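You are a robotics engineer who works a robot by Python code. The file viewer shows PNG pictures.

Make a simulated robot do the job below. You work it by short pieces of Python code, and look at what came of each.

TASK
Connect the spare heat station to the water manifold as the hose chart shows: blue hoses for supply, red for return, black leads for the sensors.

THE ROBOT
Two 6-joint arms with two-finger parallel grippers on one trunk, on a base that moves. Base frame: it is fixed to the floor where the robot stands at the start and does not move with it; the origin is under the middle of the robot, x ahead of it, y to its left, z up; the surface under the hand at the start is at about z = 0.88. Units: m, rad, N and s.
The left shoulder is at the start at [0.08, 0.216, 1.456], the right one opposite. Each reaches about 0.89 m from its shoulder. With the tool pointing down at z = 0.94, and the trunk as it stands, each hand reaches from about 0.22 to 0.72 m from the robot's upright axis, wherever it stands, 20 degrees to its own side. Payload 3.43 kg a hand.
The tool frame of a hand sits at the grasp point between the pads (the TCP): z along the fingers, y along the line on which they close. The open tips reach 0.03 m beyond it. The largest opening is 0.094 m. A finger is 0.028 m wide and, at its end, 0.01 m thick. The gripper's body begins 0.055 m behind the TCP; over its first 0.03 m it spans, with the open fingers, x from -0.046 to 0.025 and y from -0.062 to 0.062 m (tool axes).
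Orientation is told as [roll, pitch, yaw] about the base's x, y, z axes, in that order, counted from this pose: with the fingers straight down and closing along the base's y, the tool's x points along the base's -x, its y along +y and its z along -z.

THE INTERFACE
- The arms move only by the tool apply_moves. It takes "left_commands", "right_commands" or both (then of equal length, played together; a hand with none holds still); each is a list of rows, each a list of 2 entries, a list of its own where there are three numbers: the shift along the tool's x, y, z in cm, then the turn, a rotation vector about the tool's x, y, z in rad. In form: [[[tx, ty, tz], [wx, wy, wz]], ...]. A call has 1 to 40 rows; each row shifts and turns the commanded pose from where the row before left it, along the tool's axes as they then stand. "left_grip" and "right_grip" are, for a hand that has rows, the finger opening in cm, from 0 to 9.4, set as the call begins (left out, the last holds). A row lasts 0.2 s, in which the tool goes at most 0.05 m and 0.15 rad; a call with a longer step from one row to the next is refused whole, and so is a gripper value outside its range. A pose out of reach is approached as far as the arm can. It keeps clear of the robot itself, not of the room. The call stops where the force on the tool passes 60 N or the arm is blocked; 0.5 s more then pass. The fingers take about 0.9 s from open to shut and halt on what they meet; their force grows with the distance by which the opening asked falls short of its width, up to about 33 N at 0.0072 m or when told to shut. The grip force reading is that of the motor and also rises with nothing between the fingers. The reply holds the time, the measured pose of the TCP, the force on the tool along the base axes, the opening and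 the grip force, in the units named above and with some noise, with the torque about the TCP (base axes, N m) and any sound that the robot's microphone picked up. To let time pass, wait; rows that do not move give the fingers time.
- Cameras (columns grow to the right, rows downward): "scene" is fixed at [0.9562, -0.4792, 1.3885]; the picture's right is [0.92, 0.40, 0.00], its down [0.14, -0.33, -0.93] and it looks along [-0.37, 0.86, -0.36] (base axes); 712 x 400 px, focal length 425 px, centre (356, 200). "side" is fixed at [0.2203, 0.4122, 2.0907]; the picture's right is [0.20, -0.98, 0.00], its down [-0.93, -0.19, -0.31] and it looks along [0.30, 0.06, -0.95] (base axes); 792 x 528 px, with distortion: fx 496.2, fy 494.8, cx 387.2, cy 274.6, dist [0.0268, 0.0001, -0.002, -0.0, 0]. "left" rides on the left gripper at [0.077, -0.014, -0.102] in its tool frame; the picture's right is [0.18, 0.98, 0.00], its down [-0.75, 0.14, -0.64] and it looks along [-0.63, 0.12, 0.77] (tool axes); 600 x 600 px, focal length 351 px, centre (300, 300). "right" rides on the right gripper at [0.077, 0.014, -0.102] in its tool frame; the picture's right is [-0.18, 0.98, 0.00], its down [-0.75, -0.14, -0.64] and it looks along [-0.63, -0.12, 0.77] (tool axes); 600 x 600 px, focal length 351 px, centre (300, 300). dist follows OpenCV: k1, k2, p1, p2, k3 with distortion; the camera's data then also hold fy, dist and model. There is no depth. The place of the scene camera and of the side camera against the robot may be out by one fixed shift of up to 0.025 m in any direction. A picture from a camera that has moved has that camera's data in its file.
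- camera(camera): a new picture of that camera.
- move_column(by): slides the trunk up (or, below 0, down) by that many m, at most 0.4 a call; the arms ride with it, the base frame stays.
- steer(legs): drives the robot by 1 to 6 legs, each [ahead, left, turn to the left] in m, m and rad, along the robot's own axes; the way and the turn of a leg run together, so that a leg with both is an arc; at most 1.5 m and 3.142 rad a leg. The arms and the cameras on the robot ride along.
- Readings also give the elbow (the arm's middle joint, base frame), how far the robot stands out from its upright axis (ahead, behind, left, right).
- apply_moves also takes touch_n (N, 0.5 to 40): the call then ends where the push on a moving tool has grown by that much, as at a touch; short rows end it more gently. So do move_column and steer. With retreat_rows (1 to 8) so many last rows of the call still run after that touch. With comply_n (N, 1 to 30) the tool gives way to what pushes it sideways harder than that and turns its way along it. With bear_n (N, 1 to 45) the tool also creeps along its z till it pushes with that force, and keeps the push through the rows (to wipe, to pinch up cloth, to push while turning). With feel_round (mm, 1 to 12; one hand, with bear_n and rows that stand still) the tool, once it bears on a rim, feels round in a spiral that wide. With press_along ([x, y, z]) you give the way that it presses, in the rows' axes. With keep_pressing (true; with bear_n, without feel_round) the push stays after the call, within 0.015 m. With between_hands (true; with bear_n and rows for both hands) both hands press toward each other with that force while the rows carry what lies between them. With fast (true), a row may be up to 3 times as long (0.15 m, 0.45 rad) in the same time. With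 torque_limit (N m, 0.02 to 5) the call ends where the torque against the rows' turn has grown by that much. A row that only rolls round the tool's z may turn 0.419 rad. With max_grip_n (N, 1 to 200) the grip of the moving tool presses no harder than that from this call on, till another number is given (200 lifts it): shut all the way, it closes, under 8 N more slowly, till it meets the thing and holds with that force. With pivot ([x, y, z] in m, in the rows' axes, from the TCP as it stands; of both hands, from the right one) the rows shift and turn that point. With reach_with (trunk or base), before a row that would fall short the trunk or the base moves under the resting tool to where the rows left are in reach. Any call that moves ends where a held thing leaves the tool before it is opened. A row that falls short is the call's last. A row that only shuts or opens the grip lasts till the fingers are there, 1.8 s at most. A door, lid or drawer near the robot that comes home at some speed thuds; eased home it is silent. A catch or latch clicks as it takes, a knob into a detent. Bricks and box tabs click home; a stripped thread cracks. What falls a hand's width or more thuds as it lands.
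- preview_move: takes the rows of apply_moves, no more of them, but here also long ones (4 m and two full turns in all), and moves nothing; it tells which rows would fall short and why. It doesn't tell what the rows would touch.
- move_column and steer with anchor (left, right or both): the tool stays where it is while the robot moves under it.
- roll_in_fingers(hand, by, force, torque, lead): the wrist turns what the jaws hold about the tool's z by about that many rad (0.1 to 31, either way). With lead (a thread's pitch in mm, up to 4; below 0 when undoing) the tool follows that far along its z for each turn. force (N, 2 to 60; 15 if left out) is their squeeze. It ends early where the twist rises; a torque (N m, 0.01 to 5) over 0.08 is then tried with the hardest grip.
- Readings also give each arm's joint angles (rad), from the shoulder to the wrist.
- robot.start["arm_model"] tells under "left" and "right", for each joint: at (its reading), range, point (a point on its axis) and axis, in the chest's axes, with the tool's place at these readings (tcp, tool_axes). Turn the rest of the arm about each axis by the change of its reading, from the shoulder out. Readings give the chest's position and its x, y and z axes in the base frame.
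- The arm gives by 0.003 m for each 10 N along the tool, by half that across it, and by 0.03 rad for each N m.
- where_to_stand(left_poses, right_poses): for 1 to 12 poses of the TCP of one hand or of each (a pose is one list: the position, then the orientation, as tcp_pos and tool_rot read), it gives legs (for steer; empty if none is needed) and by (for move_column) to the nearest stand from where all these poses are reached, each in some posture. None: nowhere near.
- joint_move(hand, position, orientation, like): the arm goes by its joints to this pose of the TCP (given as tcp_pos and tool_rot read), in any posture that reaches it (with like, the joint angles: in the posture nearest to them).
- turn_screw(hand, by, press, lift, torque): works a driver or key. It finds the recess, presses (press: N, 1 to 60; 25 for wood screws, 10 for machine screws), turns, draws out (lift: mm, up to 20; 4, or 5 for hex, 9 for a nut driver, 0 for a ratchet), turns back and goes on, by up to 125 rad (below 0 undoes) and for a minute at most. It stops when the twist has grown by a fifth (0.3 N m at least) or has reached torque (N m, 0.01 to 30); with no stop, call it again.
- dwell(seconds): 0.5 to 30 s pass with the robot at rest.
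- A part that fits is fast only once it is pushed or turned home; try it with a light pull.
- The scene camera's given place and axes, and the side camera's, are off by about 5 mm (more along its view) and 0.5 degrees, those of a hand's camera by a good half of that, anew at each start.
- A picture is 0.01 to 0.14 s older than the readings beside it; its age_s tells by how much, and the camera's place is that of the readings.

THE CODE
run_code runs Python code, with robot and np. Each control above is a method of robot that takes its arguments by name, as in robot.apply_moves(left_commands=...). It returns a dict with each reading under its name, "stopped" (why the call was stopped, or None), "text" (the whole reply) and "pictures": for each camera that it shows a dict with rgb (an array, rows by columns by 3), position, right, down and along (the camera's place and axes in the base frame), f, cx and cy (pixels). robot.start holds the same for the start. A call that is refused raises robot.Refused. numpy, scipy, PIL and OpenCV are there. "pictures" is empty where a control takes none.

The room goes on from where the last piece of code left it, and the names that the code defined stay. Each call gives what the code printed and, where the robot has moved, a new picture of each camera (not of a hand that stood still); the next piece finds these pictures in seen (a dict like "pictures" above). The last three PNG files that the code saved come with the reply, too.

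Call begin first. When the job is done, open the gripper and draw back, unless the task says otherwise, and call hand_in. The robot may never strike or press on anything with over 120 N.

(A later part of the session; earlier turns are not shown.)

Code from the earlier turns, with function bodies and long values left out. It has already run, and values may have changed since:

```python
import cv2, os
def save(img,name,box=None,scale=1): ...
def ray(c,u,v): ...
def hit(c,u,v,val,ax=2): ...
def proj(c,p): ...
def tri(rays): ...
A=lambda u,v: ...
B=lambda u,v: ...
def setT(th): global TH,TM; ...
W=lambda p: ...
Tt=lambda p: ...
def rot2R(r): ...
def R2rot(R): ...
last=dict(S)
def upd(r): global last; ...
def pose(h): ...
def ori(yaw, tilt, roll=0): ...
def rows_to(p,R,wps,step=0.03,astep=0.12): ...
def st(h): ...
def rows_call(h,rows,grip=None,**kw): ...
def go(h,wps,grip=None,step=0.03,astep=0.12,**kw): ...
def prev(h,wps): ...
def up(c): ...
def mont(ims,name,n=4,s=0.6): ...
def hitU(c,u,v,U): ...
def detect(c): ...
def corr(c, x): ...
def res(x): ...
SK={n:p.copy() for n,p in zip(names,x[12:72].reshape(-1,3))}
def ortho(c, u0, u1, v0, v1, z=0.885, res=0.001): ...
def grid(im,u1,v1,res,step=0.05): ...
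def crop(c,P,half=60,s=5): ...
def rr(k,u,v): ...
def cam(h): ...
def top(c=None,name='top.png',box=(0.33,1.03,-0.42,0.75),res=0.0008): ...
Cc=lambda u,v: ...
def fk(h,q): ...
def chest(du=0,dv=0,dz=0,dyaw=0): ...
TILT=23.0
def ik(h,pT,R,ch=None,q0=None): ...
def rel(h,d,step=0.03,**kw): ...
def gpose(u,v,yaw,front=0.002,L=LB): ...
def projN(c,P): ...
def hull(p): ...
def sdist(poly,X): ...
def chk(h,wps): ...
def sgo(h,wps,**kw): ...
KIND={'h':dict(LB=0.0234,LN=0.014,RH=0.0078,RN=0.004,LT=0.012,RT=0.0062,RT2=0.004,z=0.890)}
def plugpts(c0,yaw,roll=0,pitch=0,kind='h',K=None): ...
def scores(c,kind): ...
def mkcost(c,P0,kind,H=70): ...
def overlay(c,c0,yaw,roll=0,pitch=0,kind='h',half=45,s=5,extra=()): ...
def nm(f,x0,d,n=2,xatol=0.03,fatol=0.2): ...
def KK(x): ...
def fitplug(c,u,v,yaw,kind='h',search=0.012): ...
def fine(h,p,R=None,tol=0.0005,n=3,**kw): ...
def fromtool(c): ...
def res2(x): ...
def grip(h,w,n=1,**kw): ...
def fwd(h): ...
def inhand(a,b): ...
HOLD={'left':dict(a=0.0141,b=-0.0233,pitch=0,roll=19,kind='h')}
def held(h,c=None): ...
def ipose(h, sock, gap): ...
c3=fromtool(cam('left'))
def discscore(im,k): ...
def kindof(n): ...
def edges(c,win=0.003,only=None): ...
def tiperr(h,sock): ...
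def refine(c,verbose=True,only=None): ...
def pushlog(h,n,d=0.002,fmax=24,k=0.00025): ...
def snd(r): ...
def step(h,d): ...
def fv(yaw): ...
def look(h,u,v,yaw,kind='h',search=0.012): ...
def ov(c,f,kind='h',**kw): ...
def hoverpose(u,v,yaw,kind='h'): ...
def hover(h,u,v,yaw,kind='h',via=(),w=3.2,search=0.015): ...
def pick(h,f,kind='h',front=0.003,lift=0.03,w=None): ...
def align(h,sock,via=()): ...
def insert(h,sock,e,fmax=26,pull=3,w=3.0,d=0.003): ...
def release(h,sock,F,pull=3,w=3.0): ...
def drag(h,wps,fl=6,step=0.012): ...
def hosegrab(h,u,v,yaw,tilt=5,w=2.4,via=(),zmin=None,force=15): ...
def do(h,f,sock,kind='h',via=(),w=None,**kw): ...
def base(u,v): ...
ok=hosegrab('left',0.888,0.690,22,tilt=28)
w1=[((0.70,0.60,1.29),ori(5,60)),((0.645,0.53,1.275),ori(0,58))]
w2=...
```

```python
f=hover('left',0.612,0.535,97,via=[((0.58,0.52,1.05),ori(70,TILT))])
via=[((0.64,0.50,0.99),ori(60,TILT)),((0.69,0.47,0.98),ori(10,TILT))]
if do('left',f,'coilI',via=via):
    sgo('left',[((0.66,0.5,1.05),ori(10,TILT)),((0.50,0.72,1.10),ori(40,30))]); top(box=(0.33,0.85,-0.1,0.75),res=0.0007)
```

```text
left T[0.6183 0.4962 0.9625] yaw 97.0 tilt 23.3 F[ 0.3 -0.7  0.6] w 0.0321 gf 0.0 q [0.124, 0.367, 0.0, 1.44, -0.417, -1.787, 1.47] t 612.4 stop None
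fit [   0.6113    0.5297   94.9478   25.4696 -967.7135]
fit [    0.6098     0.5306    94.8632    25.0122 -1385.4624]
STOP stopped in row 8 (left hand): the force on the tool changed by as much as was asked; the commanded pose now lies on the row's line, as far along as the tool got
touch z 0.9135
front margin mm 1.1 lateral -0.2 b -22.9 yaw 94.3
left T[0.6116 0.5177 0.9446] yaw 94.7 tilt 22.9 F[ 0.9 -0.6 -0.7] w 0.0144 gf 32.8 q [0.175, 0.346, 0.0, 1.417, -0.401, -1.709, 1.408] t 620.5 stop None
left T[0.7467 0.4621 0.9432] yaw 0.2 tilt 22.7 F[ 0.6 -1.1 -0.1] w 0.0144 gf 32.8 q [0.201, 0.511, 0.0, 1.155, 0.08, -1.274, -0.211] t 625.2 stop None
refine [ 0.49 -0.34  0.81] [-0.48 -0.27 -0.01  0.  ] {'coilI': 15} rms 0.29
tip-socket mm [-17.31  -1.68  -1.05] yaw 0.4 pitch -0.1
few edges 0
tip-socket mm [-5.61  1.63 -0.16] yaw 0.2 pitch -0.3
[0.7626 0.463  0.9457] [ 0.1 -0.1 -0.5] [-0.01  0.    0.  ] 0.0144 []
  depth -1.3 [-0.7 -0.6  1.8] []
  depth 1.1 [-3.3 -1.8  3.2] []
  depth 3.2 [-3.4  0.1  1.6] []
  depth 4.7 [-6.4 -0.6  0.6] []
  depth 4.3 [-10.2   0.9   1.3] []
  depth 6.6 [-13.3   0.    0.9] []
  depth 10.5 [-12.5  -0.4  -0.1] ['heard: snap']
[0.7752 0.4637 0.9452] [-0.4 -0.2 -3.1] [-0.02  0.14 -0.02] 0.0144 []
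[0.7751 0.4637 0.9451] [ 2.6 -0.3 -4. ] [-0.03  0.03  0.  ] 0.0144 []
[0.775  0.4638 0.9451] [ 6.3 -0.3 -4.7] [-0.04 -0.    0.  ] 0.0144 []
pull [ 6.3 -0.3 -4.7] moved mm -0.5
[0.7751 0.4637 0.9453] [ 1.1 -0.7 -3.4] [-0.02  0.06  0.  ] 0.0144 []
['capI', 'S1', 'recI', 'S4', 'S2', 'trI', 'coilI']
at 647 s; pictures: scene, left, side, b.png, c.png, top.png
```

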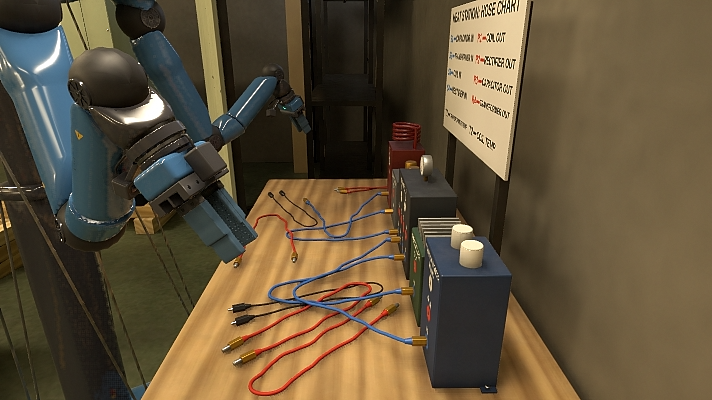

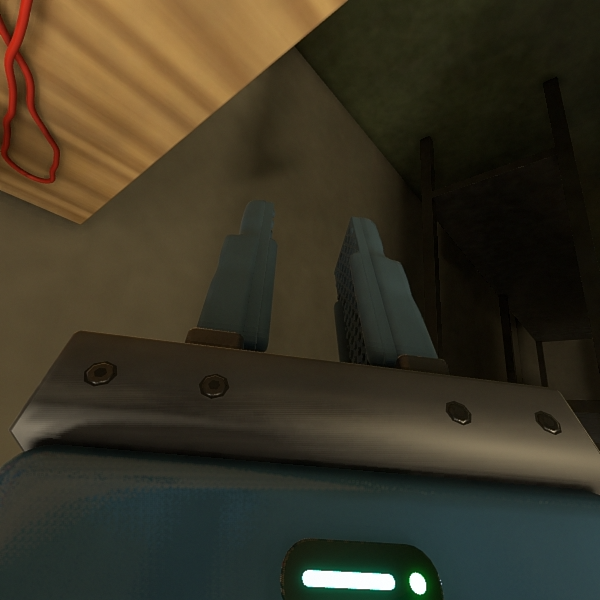

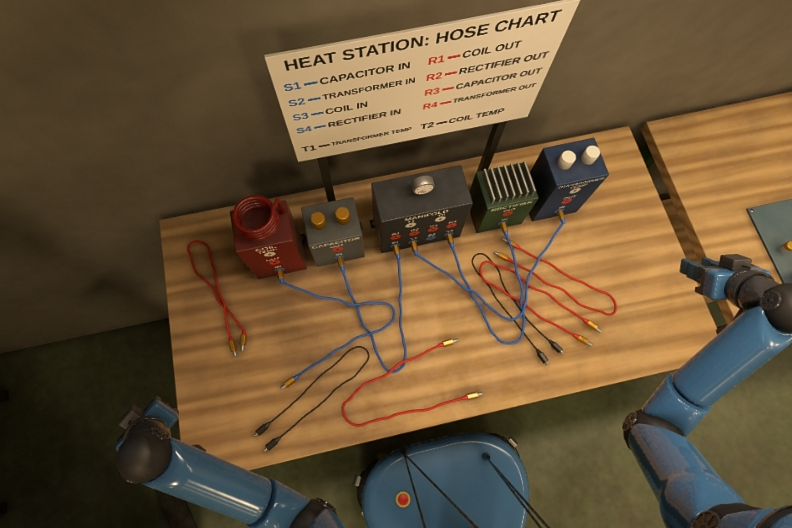

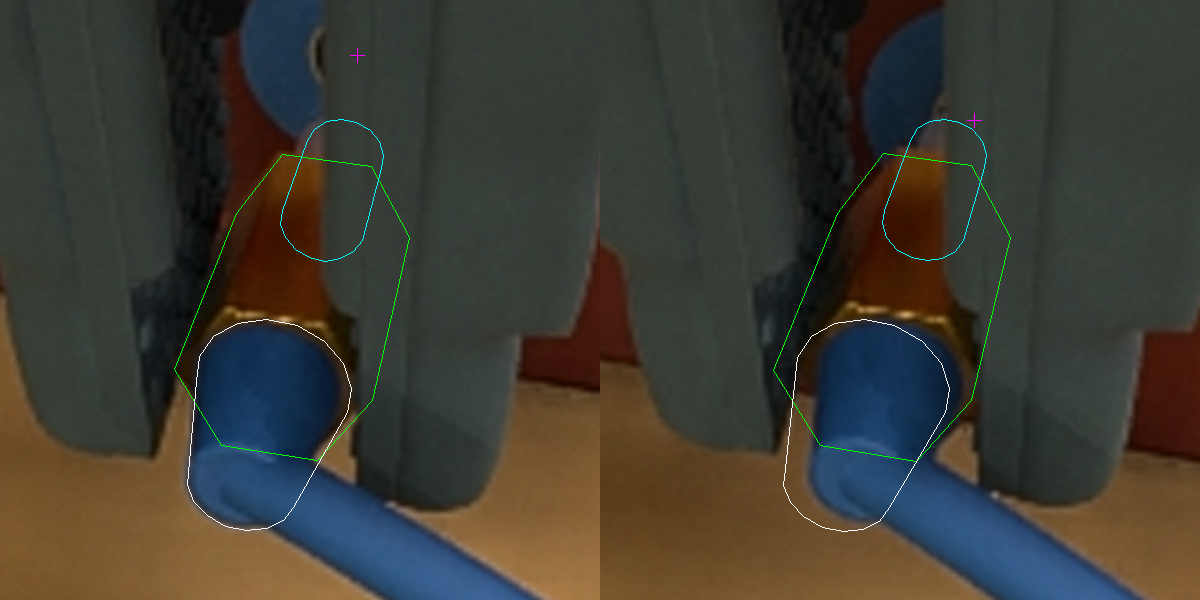

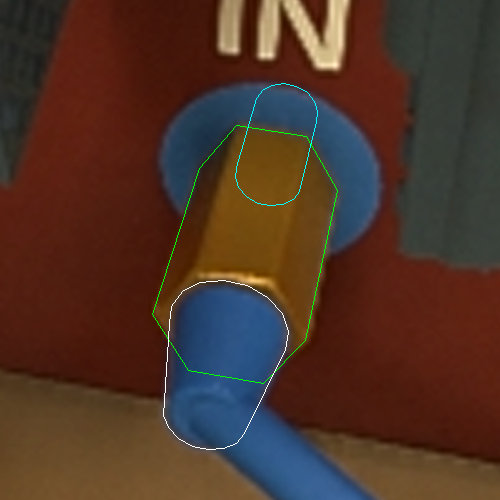

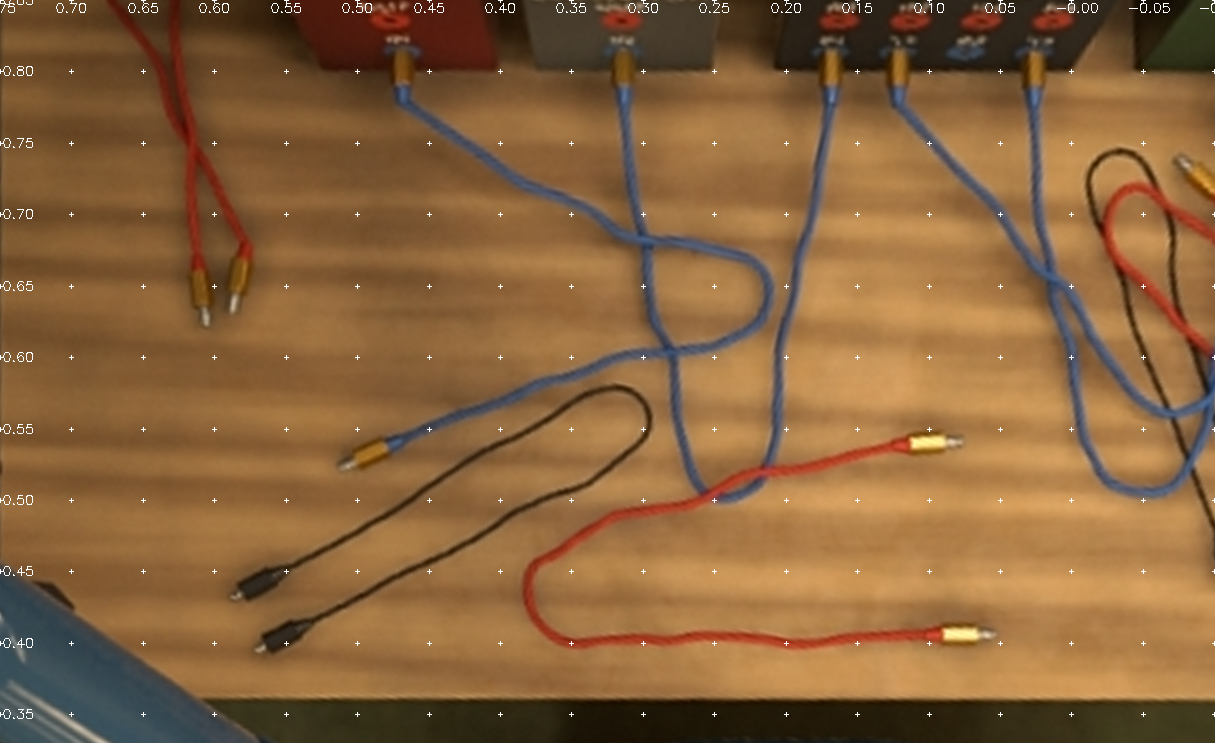

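```python
def tiperr(h,sock):
    c_=cam(h); c=refine(c_); good=c is not c_
    if not good: c=fromtool(c_)
    c0,yaw,ro,pi=held(h,c); K=KIND[HOLD[h]['kind']]
    ax=np.array([np.cos(np.radians(yaw))*np.cos(np.radians(pi)),np.sin(np.radians(yaw))*np.cos(np.radians(pi)),np.sin(np.radians(pi))])
    tip=c0+ax*(K['LB']/2+K['LN']); e=tip-SK[sock]
    print('tip-socket mm',(e*1e3).round(2),'yaw %.1f pitch %.1f'%(yaw,pi),good)
    if not good: e[1:]*=0.4
    return e,c
base(0.085,0.05)
f=hover('left',0.533,0.492,112,via=[((0.54,0.48,1.05),ori(80,TILT))])
via=[((0.54,0.45,1.05),ori(90,TILT)),((0.56,0.33,1.15),ori(45,32)),((0.62,0.16,1.12),ori(0,30)),((0.69,0.085,1.01),ori(-5,TILT))]
if do('left',f,'S3',via=via,w=2.6):
    sgo('left',[((0.66,0.2,1.06),ori(0,TILT)),((0.48,0.66,1.10),ori(30,30))]); top()
```

```text
base [0.0819 0.0491 0.    ] 0.423 None []
SHORT 0.005307197461289512 time_s: 651.3
left_tcp_pos: [0.3111, 0.6423, 0.9595]
left_tool_rot: [-0.005, -0.401, 2.379]
left_force: [-0.5, -0.3, 0.0]
left_moment: [0.03, 0.01, 0.03]
left_width: 0.0316
left_gripper_force: 0.2
left_joint angles: [0.272, 0.222, 0.0, 1.646, -0.421, -1.881, 1.552]
left_elbow: [0.1257, 0.384, 1.0925]
right_tcp_pos: [0.6816, -0.1888, 1.17]
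right_tool_rot: [0.001, -0.612, 0.248]
right_force: [0.8, 0
left T[0.5463 0.4593 0.9595] yaw 112.1 tilt 23.0 F[-0.6 -0.1  0. ] w 0.0316 gf 0.2 q [0.272, 0.222, 0.0, 1.646, -0.421, -1.881, 1.552] t 651.3 stop None
fit [   0.5347    0.4874  114.0328  -29.6379 -995.1155]
fit [    0.5341     0.4863   114.0464    28.7265 -1306.499 ]
STOP stopped in row 9 (left hand): the force on the tool changed by as much as was asked; the commanded pose now lies on the row's line, as far along as the tool got
touch z 0.913
front margin mm 3.4 lateral 1.3 b -23.0 yaw 114.1
left T[0.5409 0.4744 0.9438] yaw 114.0 tilt 23.3 F[0.1 0.4 0.5] w 0.0145 gf 32.8 q [0.307, 0.222, 0.0, 1.592, -0.419, -1.836, 1.571] t 659.3 stop None
Traceback (most recent call last):
  File "code63", line 14, in <module>
    if do('left',f,'S3',via=via,w=2.6):
       ~~^^^^^^^^^^^^^^^^^^^^^^^^^^^^^
  File "code51", line 6, in do
    e=align(h,sock,via)
  File "code32", line 4, in align
    sgo(h,list(via)+[(p+[-0.02,0,0.008],R),(p,R)],step=0.018); upd(robot.dwell(seconds=0.5)); st(h)
    ~~~^^^^^^^^^^^^^^^^^^^^^^^^^^^^^^^^^^^^^^^^^^^^^^^^^^^^^^
  File "code16", line 66, in sgo
    if 'every row' not in t: raise RuntimeError(t)
                             ^^^^^^^^^^^^^^^^^^^^^
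RuntimeError: left hand would fall short: row 2, 3 (row 2: joint 5 at its end (1 is at the shoulder); short by 0.151 m and 0.75 rad; another posture of the arm reaches the last pose; with reach_with the robot looks for a place from which the rows are in reach)
at 659 s; pictures: scene, right, left, side, a.png
```

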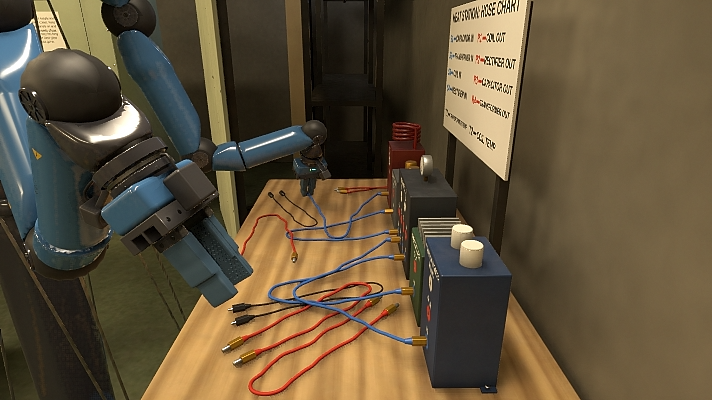

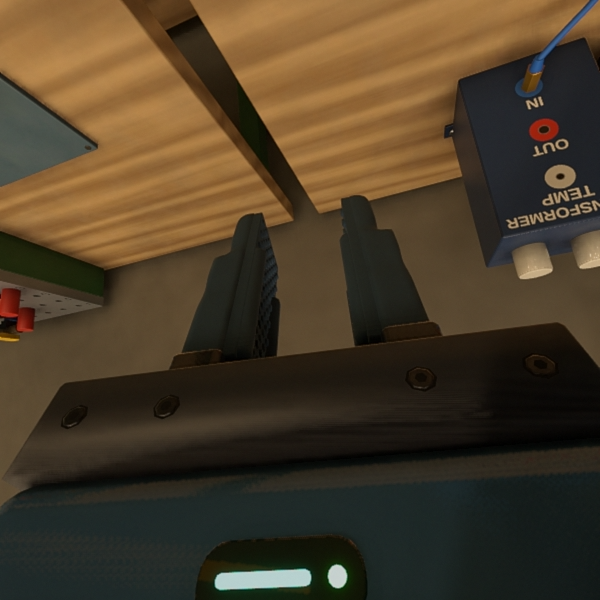

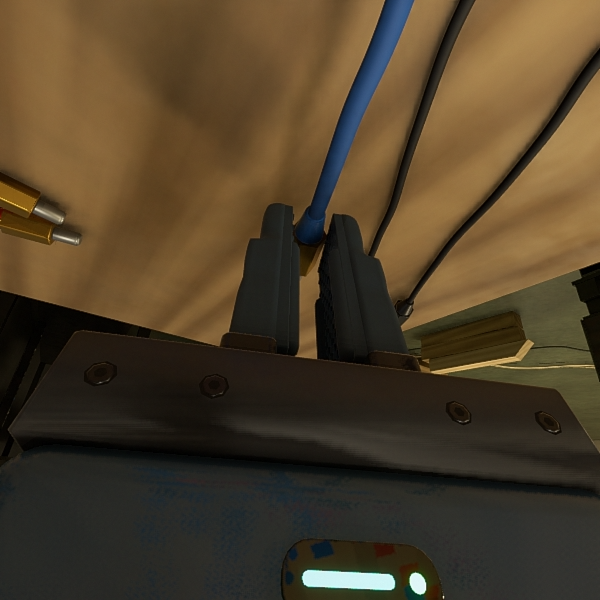

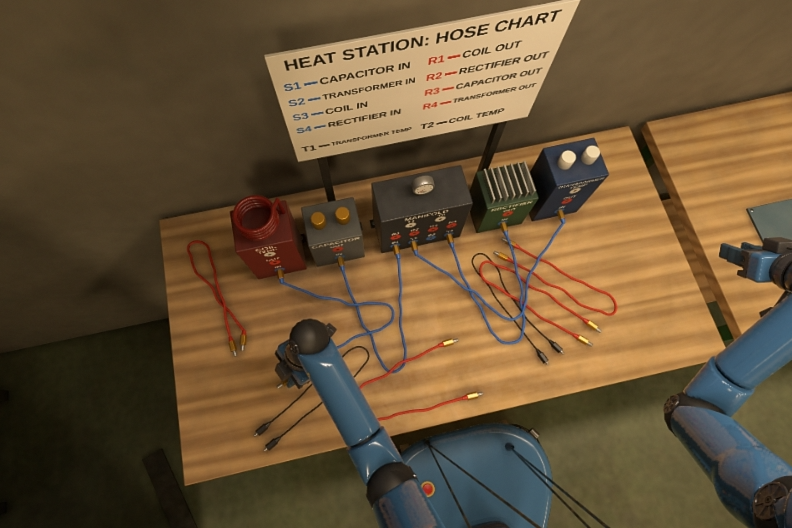

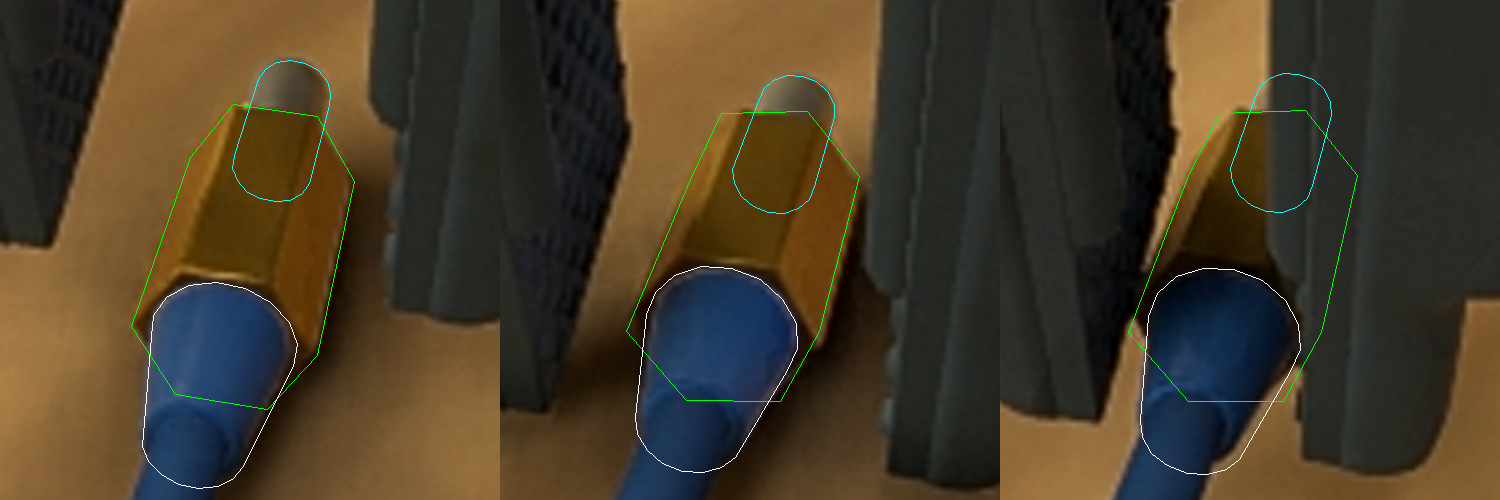

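```python
via=[((0.56,0.45,1.0),ori(60,TILT)),((0.60,0.33,1.11),ori(15,35)),((0.64,0.16,1.10),ori(0,30)),((0.69,0.085,1.01),ori(-5,TILT))]
e=align('left','S3',via)
if np.abs(e[1:]).max()<0.002 and insert('left','S3',e,w=2.6):
    sgo('left',[((0.66,0.2,1.06),ori(0,TILT)),((0.50,0.66,1.09),ori(30,30))]); top()
```

```text
left T[0.7449 0.0786 0.9448] yaw -0.0 tilt 23.1 F[ 0.9  0.4 -0.8] w 0.0145 gf 33.4 q [-0.36, 0.534, 0.0, 1.121, -0.143, -1.274, 0.37] t 669.3 stop None
refine [ 0.09 -0.73  1.26] [-0.66 -0.33  0.53  0.02] {'S1': 31, 'S3': 16, 'S4': 30} rms 0.29
tip-socket mm [-16.6   -1.23   0.62] yaw -0.1 pitch 0.1 True
refine [ 0.59 -1.16  0.82] [-0.47 -0.68  0.38  0.03] {'S1': 31, 'S2': 6, 'S3': 10, 'S4': 30} rms 0.31
tip-socket mm [-4.29 -0.6   0.26] yaw -0.0 pitch 0.2 True
[0.7585 0.0801 0.9448] [-3.4 -0.3  0.3] [ 0.    0.1  -0.07] 0.0145 []
  depth -2.8 [-10.    0.5   1.3] []
NOT SEATED
at 673 s; pictures: scene, left, side, b.png
```

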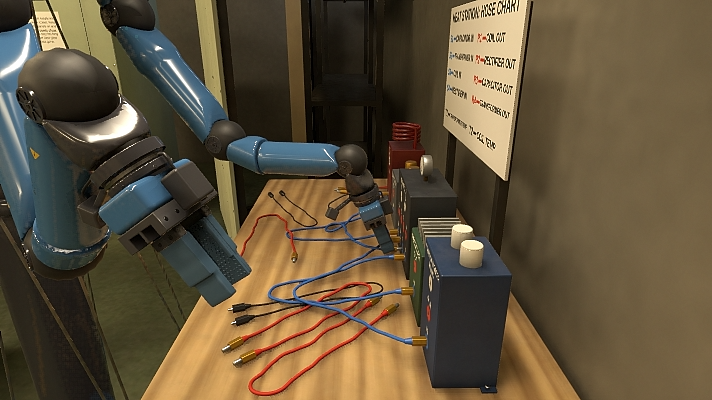

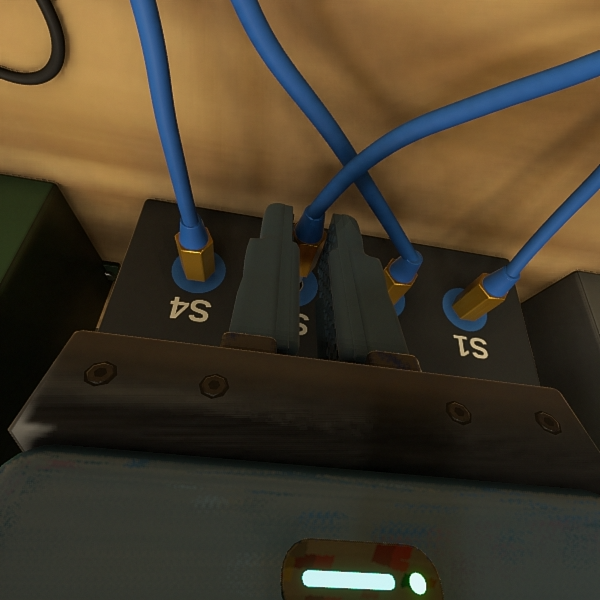

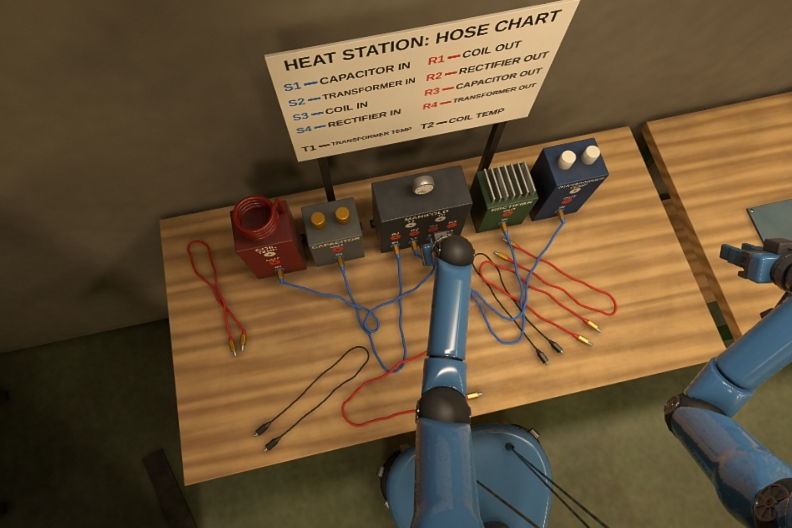

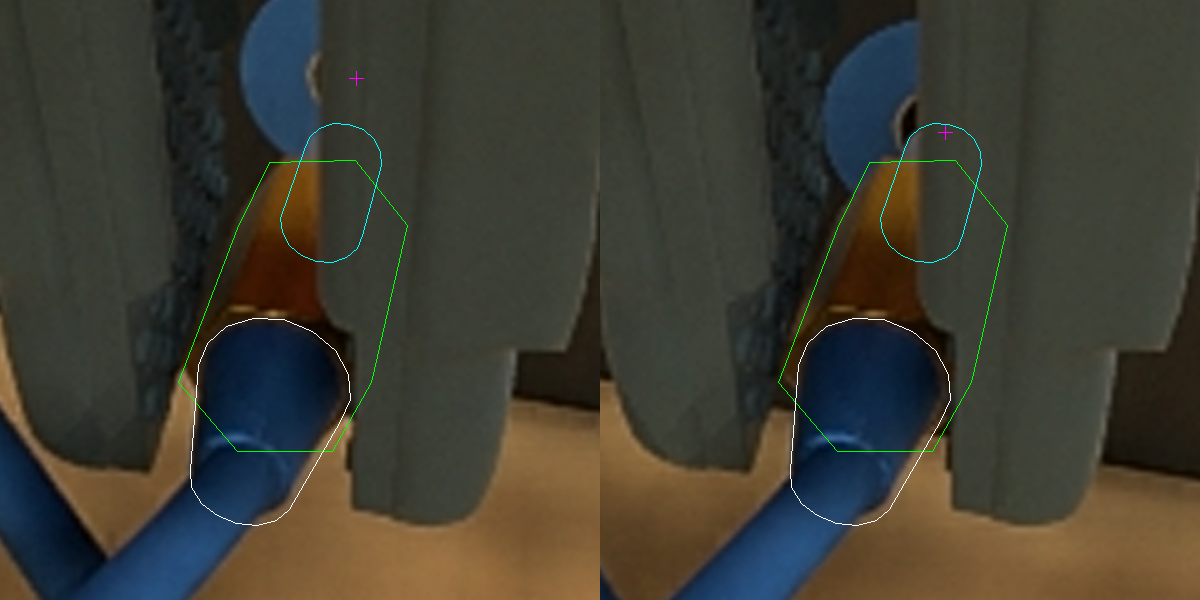

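```python
print(Tt(last['left_moment']),Tt(last['left_mean force']))
c1=refine(cam('left'))
step('left',[-0.009,0,0]); upd(robot.dwell(seconds=0.5)); st('left')
e,c2=tiperr('left','S3')
def zoom(c,x0=285,x1=345,y0=225,y1=305,s=9,g=1.6): return np.clip(cv2.resize(c['rgb'][y0:y1,x0:x1],None,fx=s,fy=s,interpolation=cv2.INTER_CUBIC)[::-1,::-1]*g,0,255).astype(np.uint8)
save(np.hstack([zoom(c1),zoom(c2),zoom(c3)]),'a.png')
```

```text
[0.0219 0.2203 0.    ] [-10.0153   0.4596   1.33  ]
refine [-0.06 -0.53  0.08] [-0.02 -0.25  0.27  0.03] {'S1': 31, 'S2': 5, 'S3': 9, 'S4': 30} rms 0.24
[0.7538 0.0812 0.9443] [ 0.1  0.  -0.4] [ 0.02  0.02 -0.03] 0.0145 []
left T[0.7536 0.0813 0.9442] yaw 0.0 tilt 23.3 F[ 0.6  0.8 -0.4] w 0.0145 gf 33.5 q [-0.353, 0.56, 0.0, 1.073, -0.141, -1.253, 0.365] t 674.6 stop None
refine [-0.74 -0.48  0.17] [ 0.02 -0.01  0.67  0.04] {'S1': 30, 'S2': 2, 'S3': 9, 'S4': 29} rms 0.37
tip-socket mm [-8.46  0.03 -0.36] yaw -0.1 pitch 0.2 True
at 675 s; pictures: scene, left, side, a.png
```

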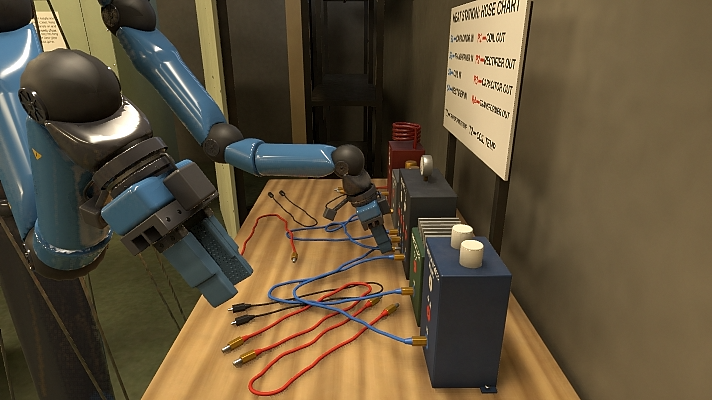

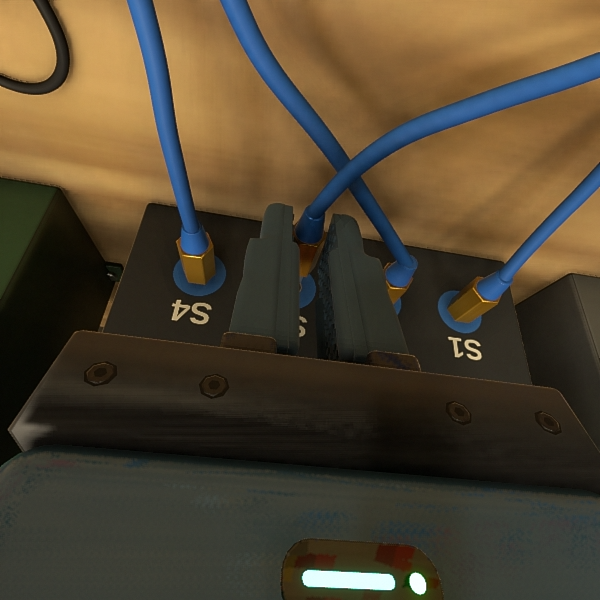

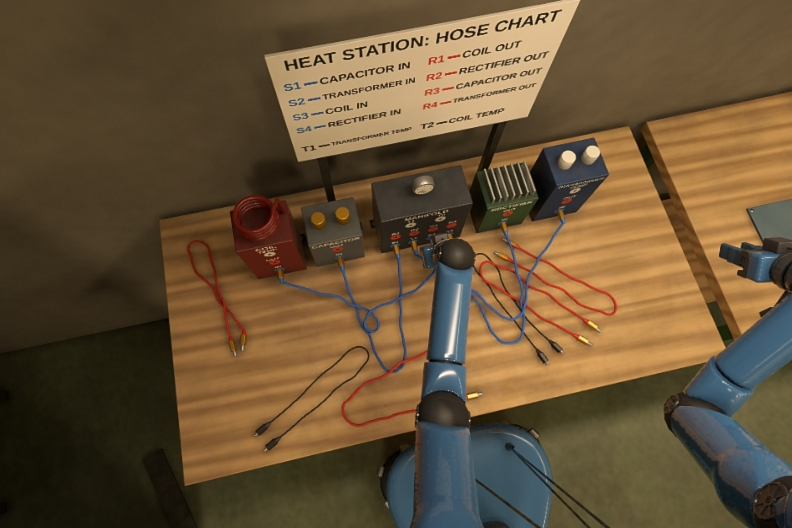

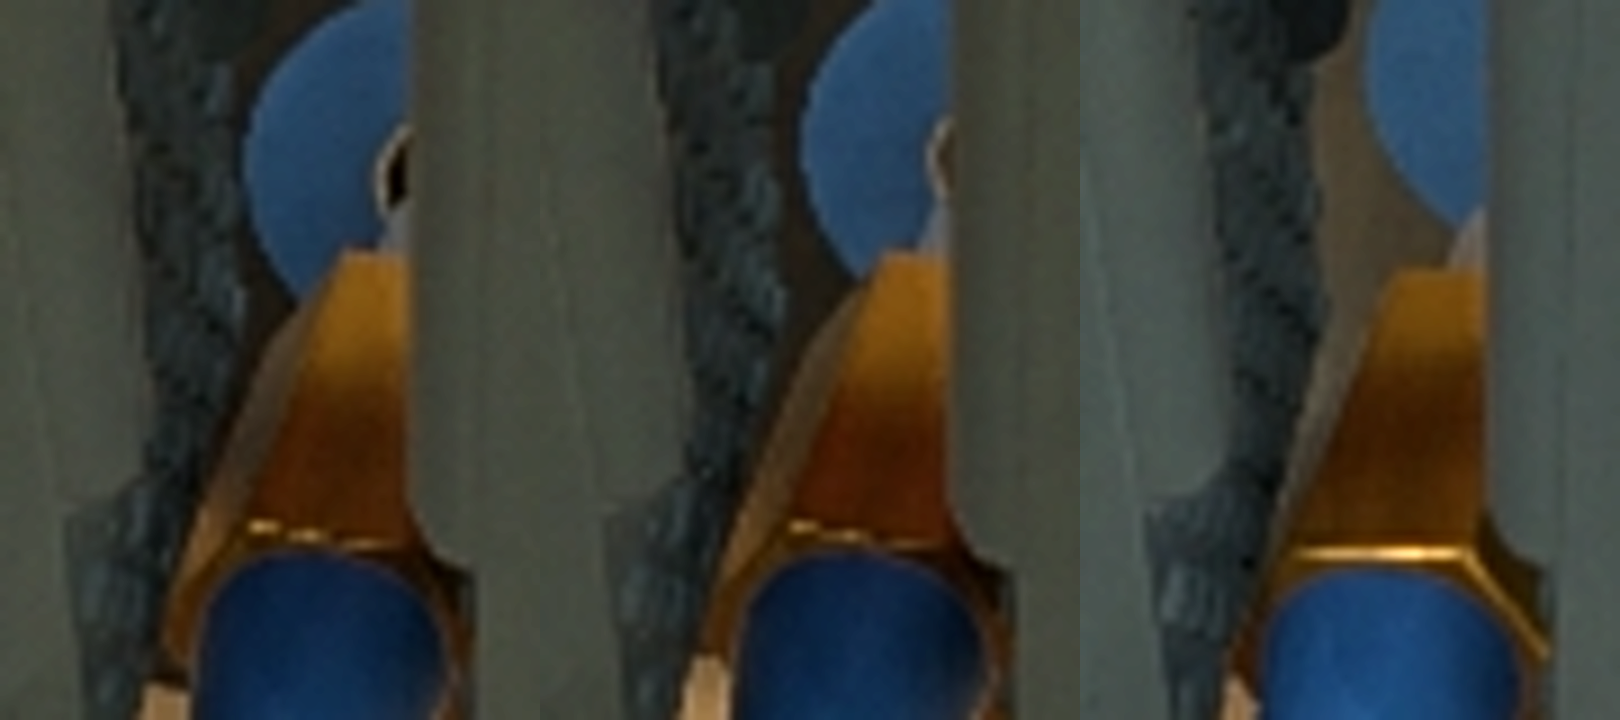

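```python
c0,yaw,ro,pi=held('left',c1); tip=c0+np.array([1,0,np.radians(pi)])*(0.0116+0.0139); print(tip-SK['S3'])
uv=proj(c1,W(tip)); P=hitU(c1,uv[0],uv[1]-0.7,0.802); print(P-SK['S3'])
d=P-tip; HOLD['left']['a']+=d[0]; HOLD['left']['b']+=d[2]; print(HOLD)
e,c=tiperr('left','S3')
rel('left',[-0.004-e[0],-e[1],-e[2]+0.0003]); upd(robot.dwell(seconds=0.5))
e,c=tiperr('left','S3')
if np.abs(e[1:]).max()<0.002 and insert('left','S3',e,w=2.6):
    sgo('left',[((0.66,0.2,1.06),ori(0,TILT)),((0.50,0.66,1.09),ori(30,30))]); top()
```

```text
[-0.0042 -0.0001 -0.001 ]
[-0.0001  0.0003 -0.0039]
{'left': {'a': np.float64(0.01868654691252187), 'b': np.float64(-0.02586236217614947), 'pitch': 0, 'roll': np.float64(18.541207477614527), 'kind': 'h'}, 'right': {'a': np.float64(0.014040226388969491), 'b': np.float64(-0.0228504222240333), 'pitch': 0, 'roll': np.float64(27.66562142228507), 'kind': 'h'}}
refine [-0.74 -0.48  0.17] [ 0.03 -0.01  0.65  0.04] {'S1': 30, 'S2': 2, 'S3': 9, 'S4': 29} rms 0.36
tip-socket mm [-4.33  0.02 -3.23] yaw -0.1 pitch 0.2 True
refine [ 0.39 -0.69  0.2 ] [-0.2  -0.44  0.54  0.03] {'S1': 31, 'S2': 4, 'S3': 7, 'S4': 29} rms 0.29
tip-socket mm [-4.03 -0.04  0.29] yaw -0.0 pitch 0.3 True
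[0.7555 0.0802 0.9464] [ 0.3  0.4 -0.5] [ 0.02  0.   -0.04] 0.0145 []
  depth 3.1 [-0.1 -0.  -0.4] []
  depth 5.6 [-2.7 -0.4 -2. ] []
  depth 7.4 [-3.3 -2.1 -0.4] []
  depth 8.1 [-7.  -0.3  0.1] []
  depth 10.4 [-9.2 -1.5  0.6] []
  depth 11.9 [-14.5   0.2  -0.3] []
  depth 15.5 [-12.7   0.4  -0.3] ['heard: snap']
[0.7719 0.0812 0.9473] [ 1.   0.4 -2.3] [0.01 0.02 0.04] 0.0145 []
[0.7717 0.0813 0.9472] [ 5.6  0.1 -1.9] [-0.03 -0.11 -0.03] 0.0145 []
pull [ 5.6  0.1 -1.9] moved mm -0.5
[0.7718 0.0812 0.9473] [ 1.6  0.6 -1. ] [-0.02 -0.06  0.  ] 0.0145 []
['capI', 'S1', 'recI', 'S4', 'S2', 'trI', 'coilI', 'S3']
at 697 s; pictures: scene, left, side, c.png, top.png
```

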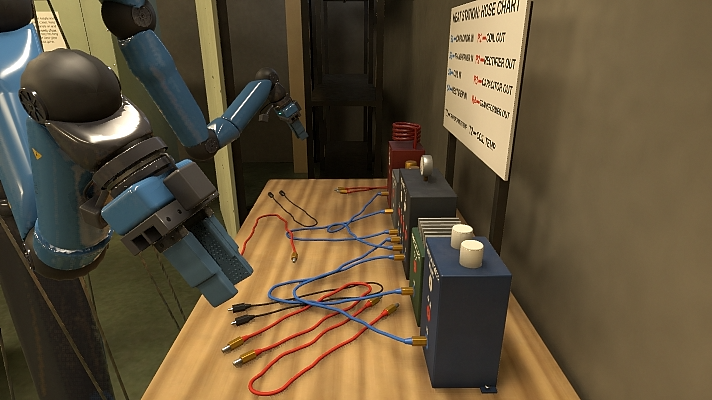

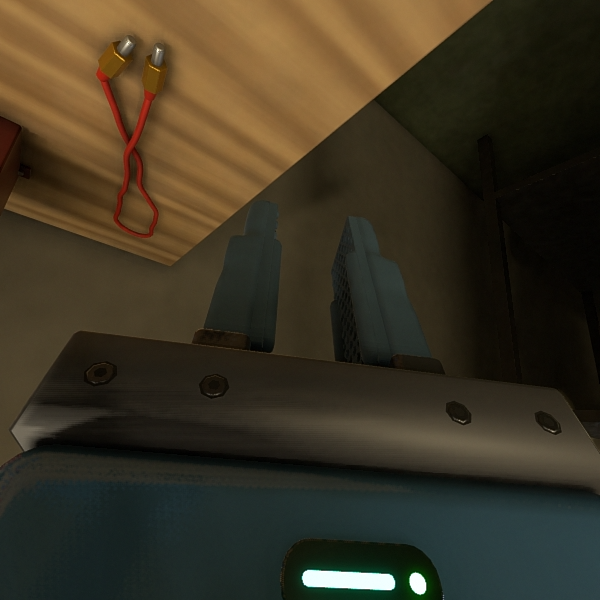

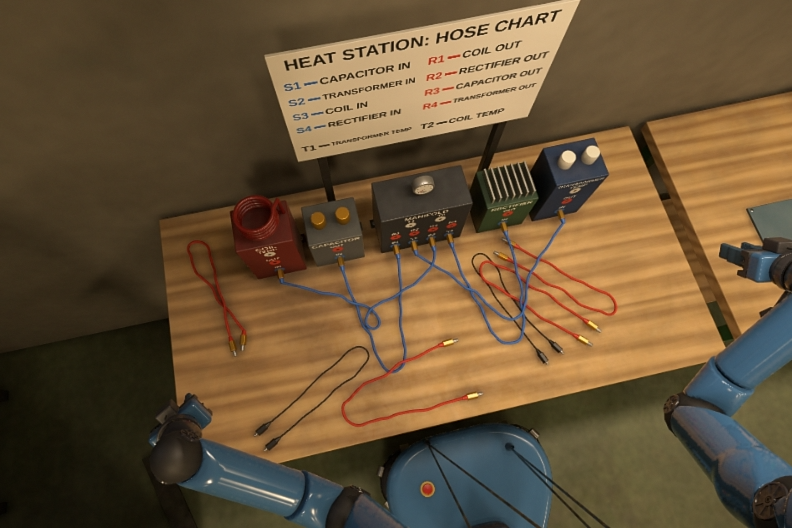

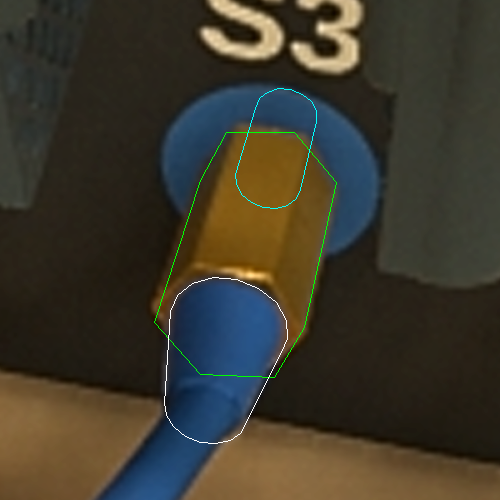

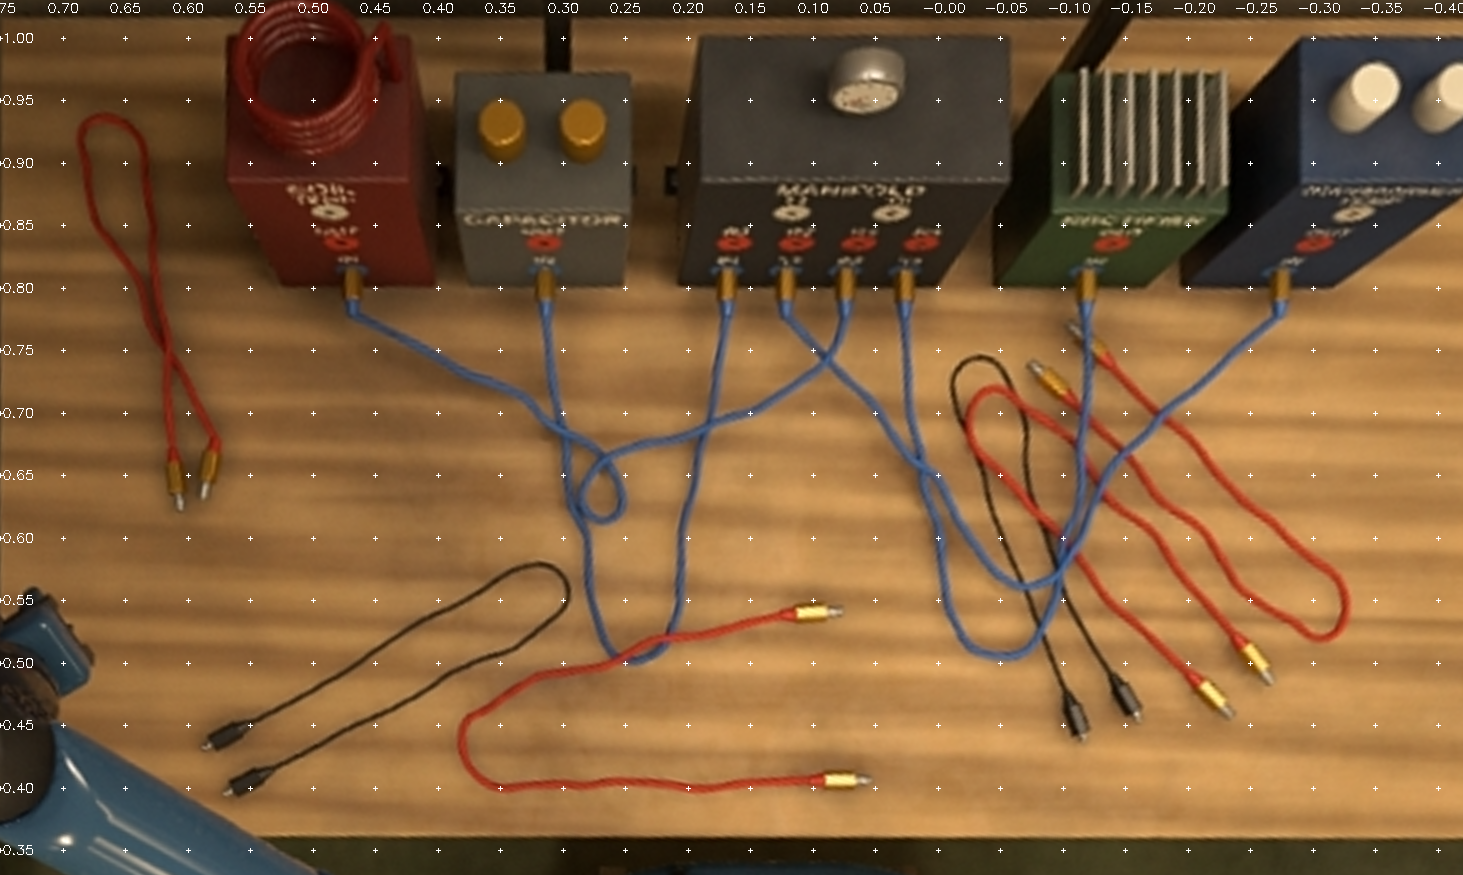

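```python
sgo('left',[((0.58,0.40,1.05),ori(10,20)),((0.62,0.27,0.99),ori(0,12))],grip=8); upd(robot.dwell(seconds=0.5))
c=cam('left'); save(grid(ortho(c,0.57,0.73,0.18,0.36,0.892,0.00025),0.73,0.36,0.00025,0.02),'a.png')
```

```text
SHORT 0.004687176008764954 time_s: 700.5
left_tcp_pos: [0.4603, 0.4999, 0.9891]
left_tool_rot: [0.004, -0.213, 0.429]
left_force: [-0.1, -0.6, 0.3]
left_moment: [0.03, 0.02, -0.01]
left_width: 0.0798
left_gripper_force: 0.1
left_joint angles: [-0.002, 0.216, 0.0, 1.787, -0.005, -1.789, 0.003]
left_elbow: [0.1435, 0.3558, 1.0927]
right_tcp_pos: [0.6824, -0.1881, 1.1692]
right_tool_rot: [0.0, -0.609, 0.248]
right_force: [-0.2
at 701 s; pictures: scene, left, side, a.png
```

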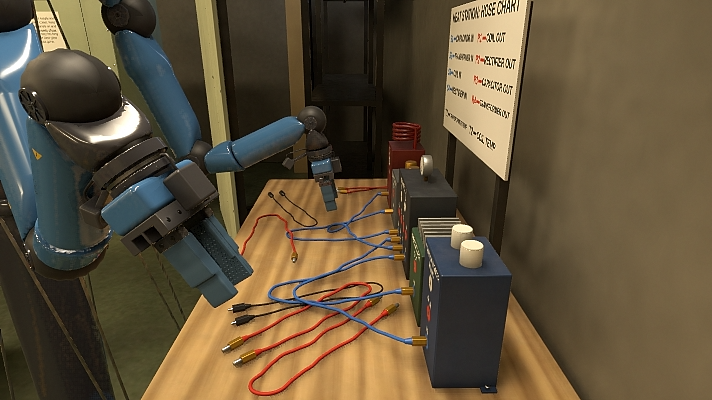

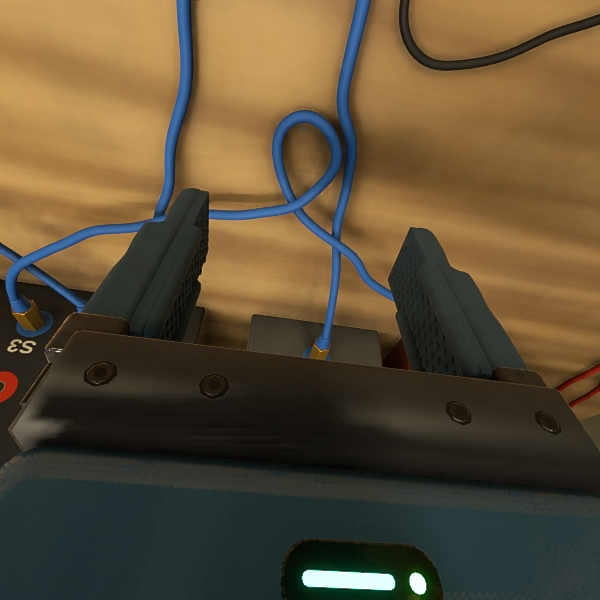

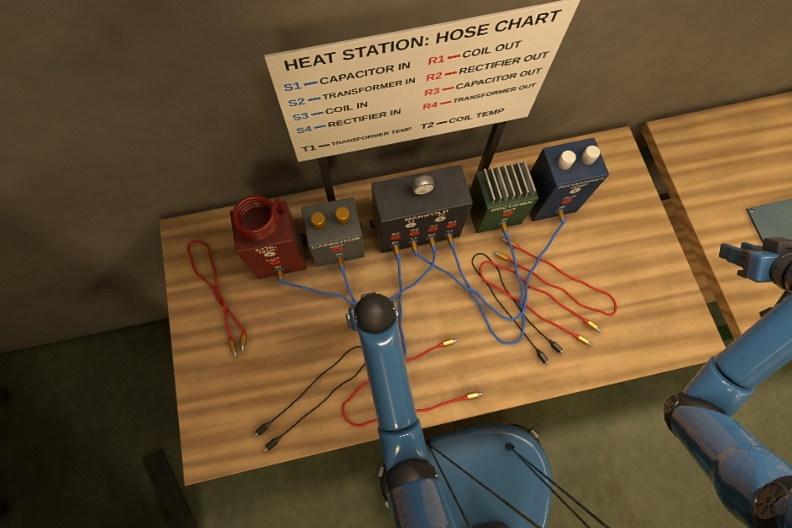

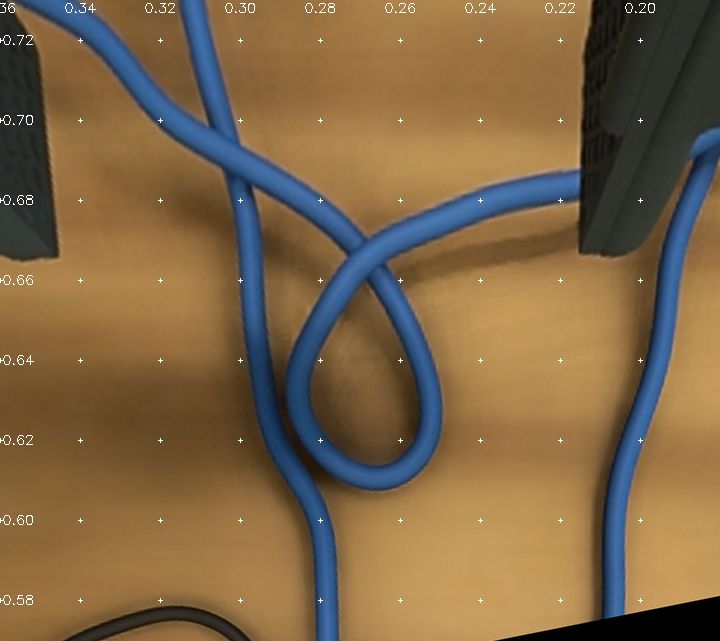

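```python
ok=hosegrab('left',0.611,0.272,90,tilt=33,w=1.7,via=[((0.61,0.26,0.99),ori(50,25))])
if ok:
    w=[((0.63,0.265,0.97),ori(90,25)),((0.67,0.27,1.03),ori(80,18)),((0.67,0.27,1.03),ori(0,18)),((0.67,0.27,1.03),ori(-85,18))]
    print(prev('left',w)); drag('left',w,fl=4); st('left')
    save(cam('scene')['rgb'],'b.png',(260,130,420,290),5)
```

```text
STOP stopped in row 9 (left hand): the force on the tool changed by as much as was asked; the commanded pose now lies on the row's line, as far along as the tool got
left T[0.6129 0.2581 0.9131] yaw 89.8 tilt 33.2 F[0.6 1.1 0.2] w 0.0059 gf 13.2 q [-0.264, 0.309, 0.0, 1.323, -0.567, -1.759, 1.756] t 709.1 stop None
every row is in reach
left T[0.6681 0.2721 1.0289] yaw -84.6 tilt 18.2 F[-0.8  0.2 -0.2] w 0.0053 gf 15.1 q [0.134, 0.478, 0.0, 1.503, 0.347, -1.974, -1.475] t 726.3 stop None
at 726 s; pictures: scene, left, side, a.png, b.png
```

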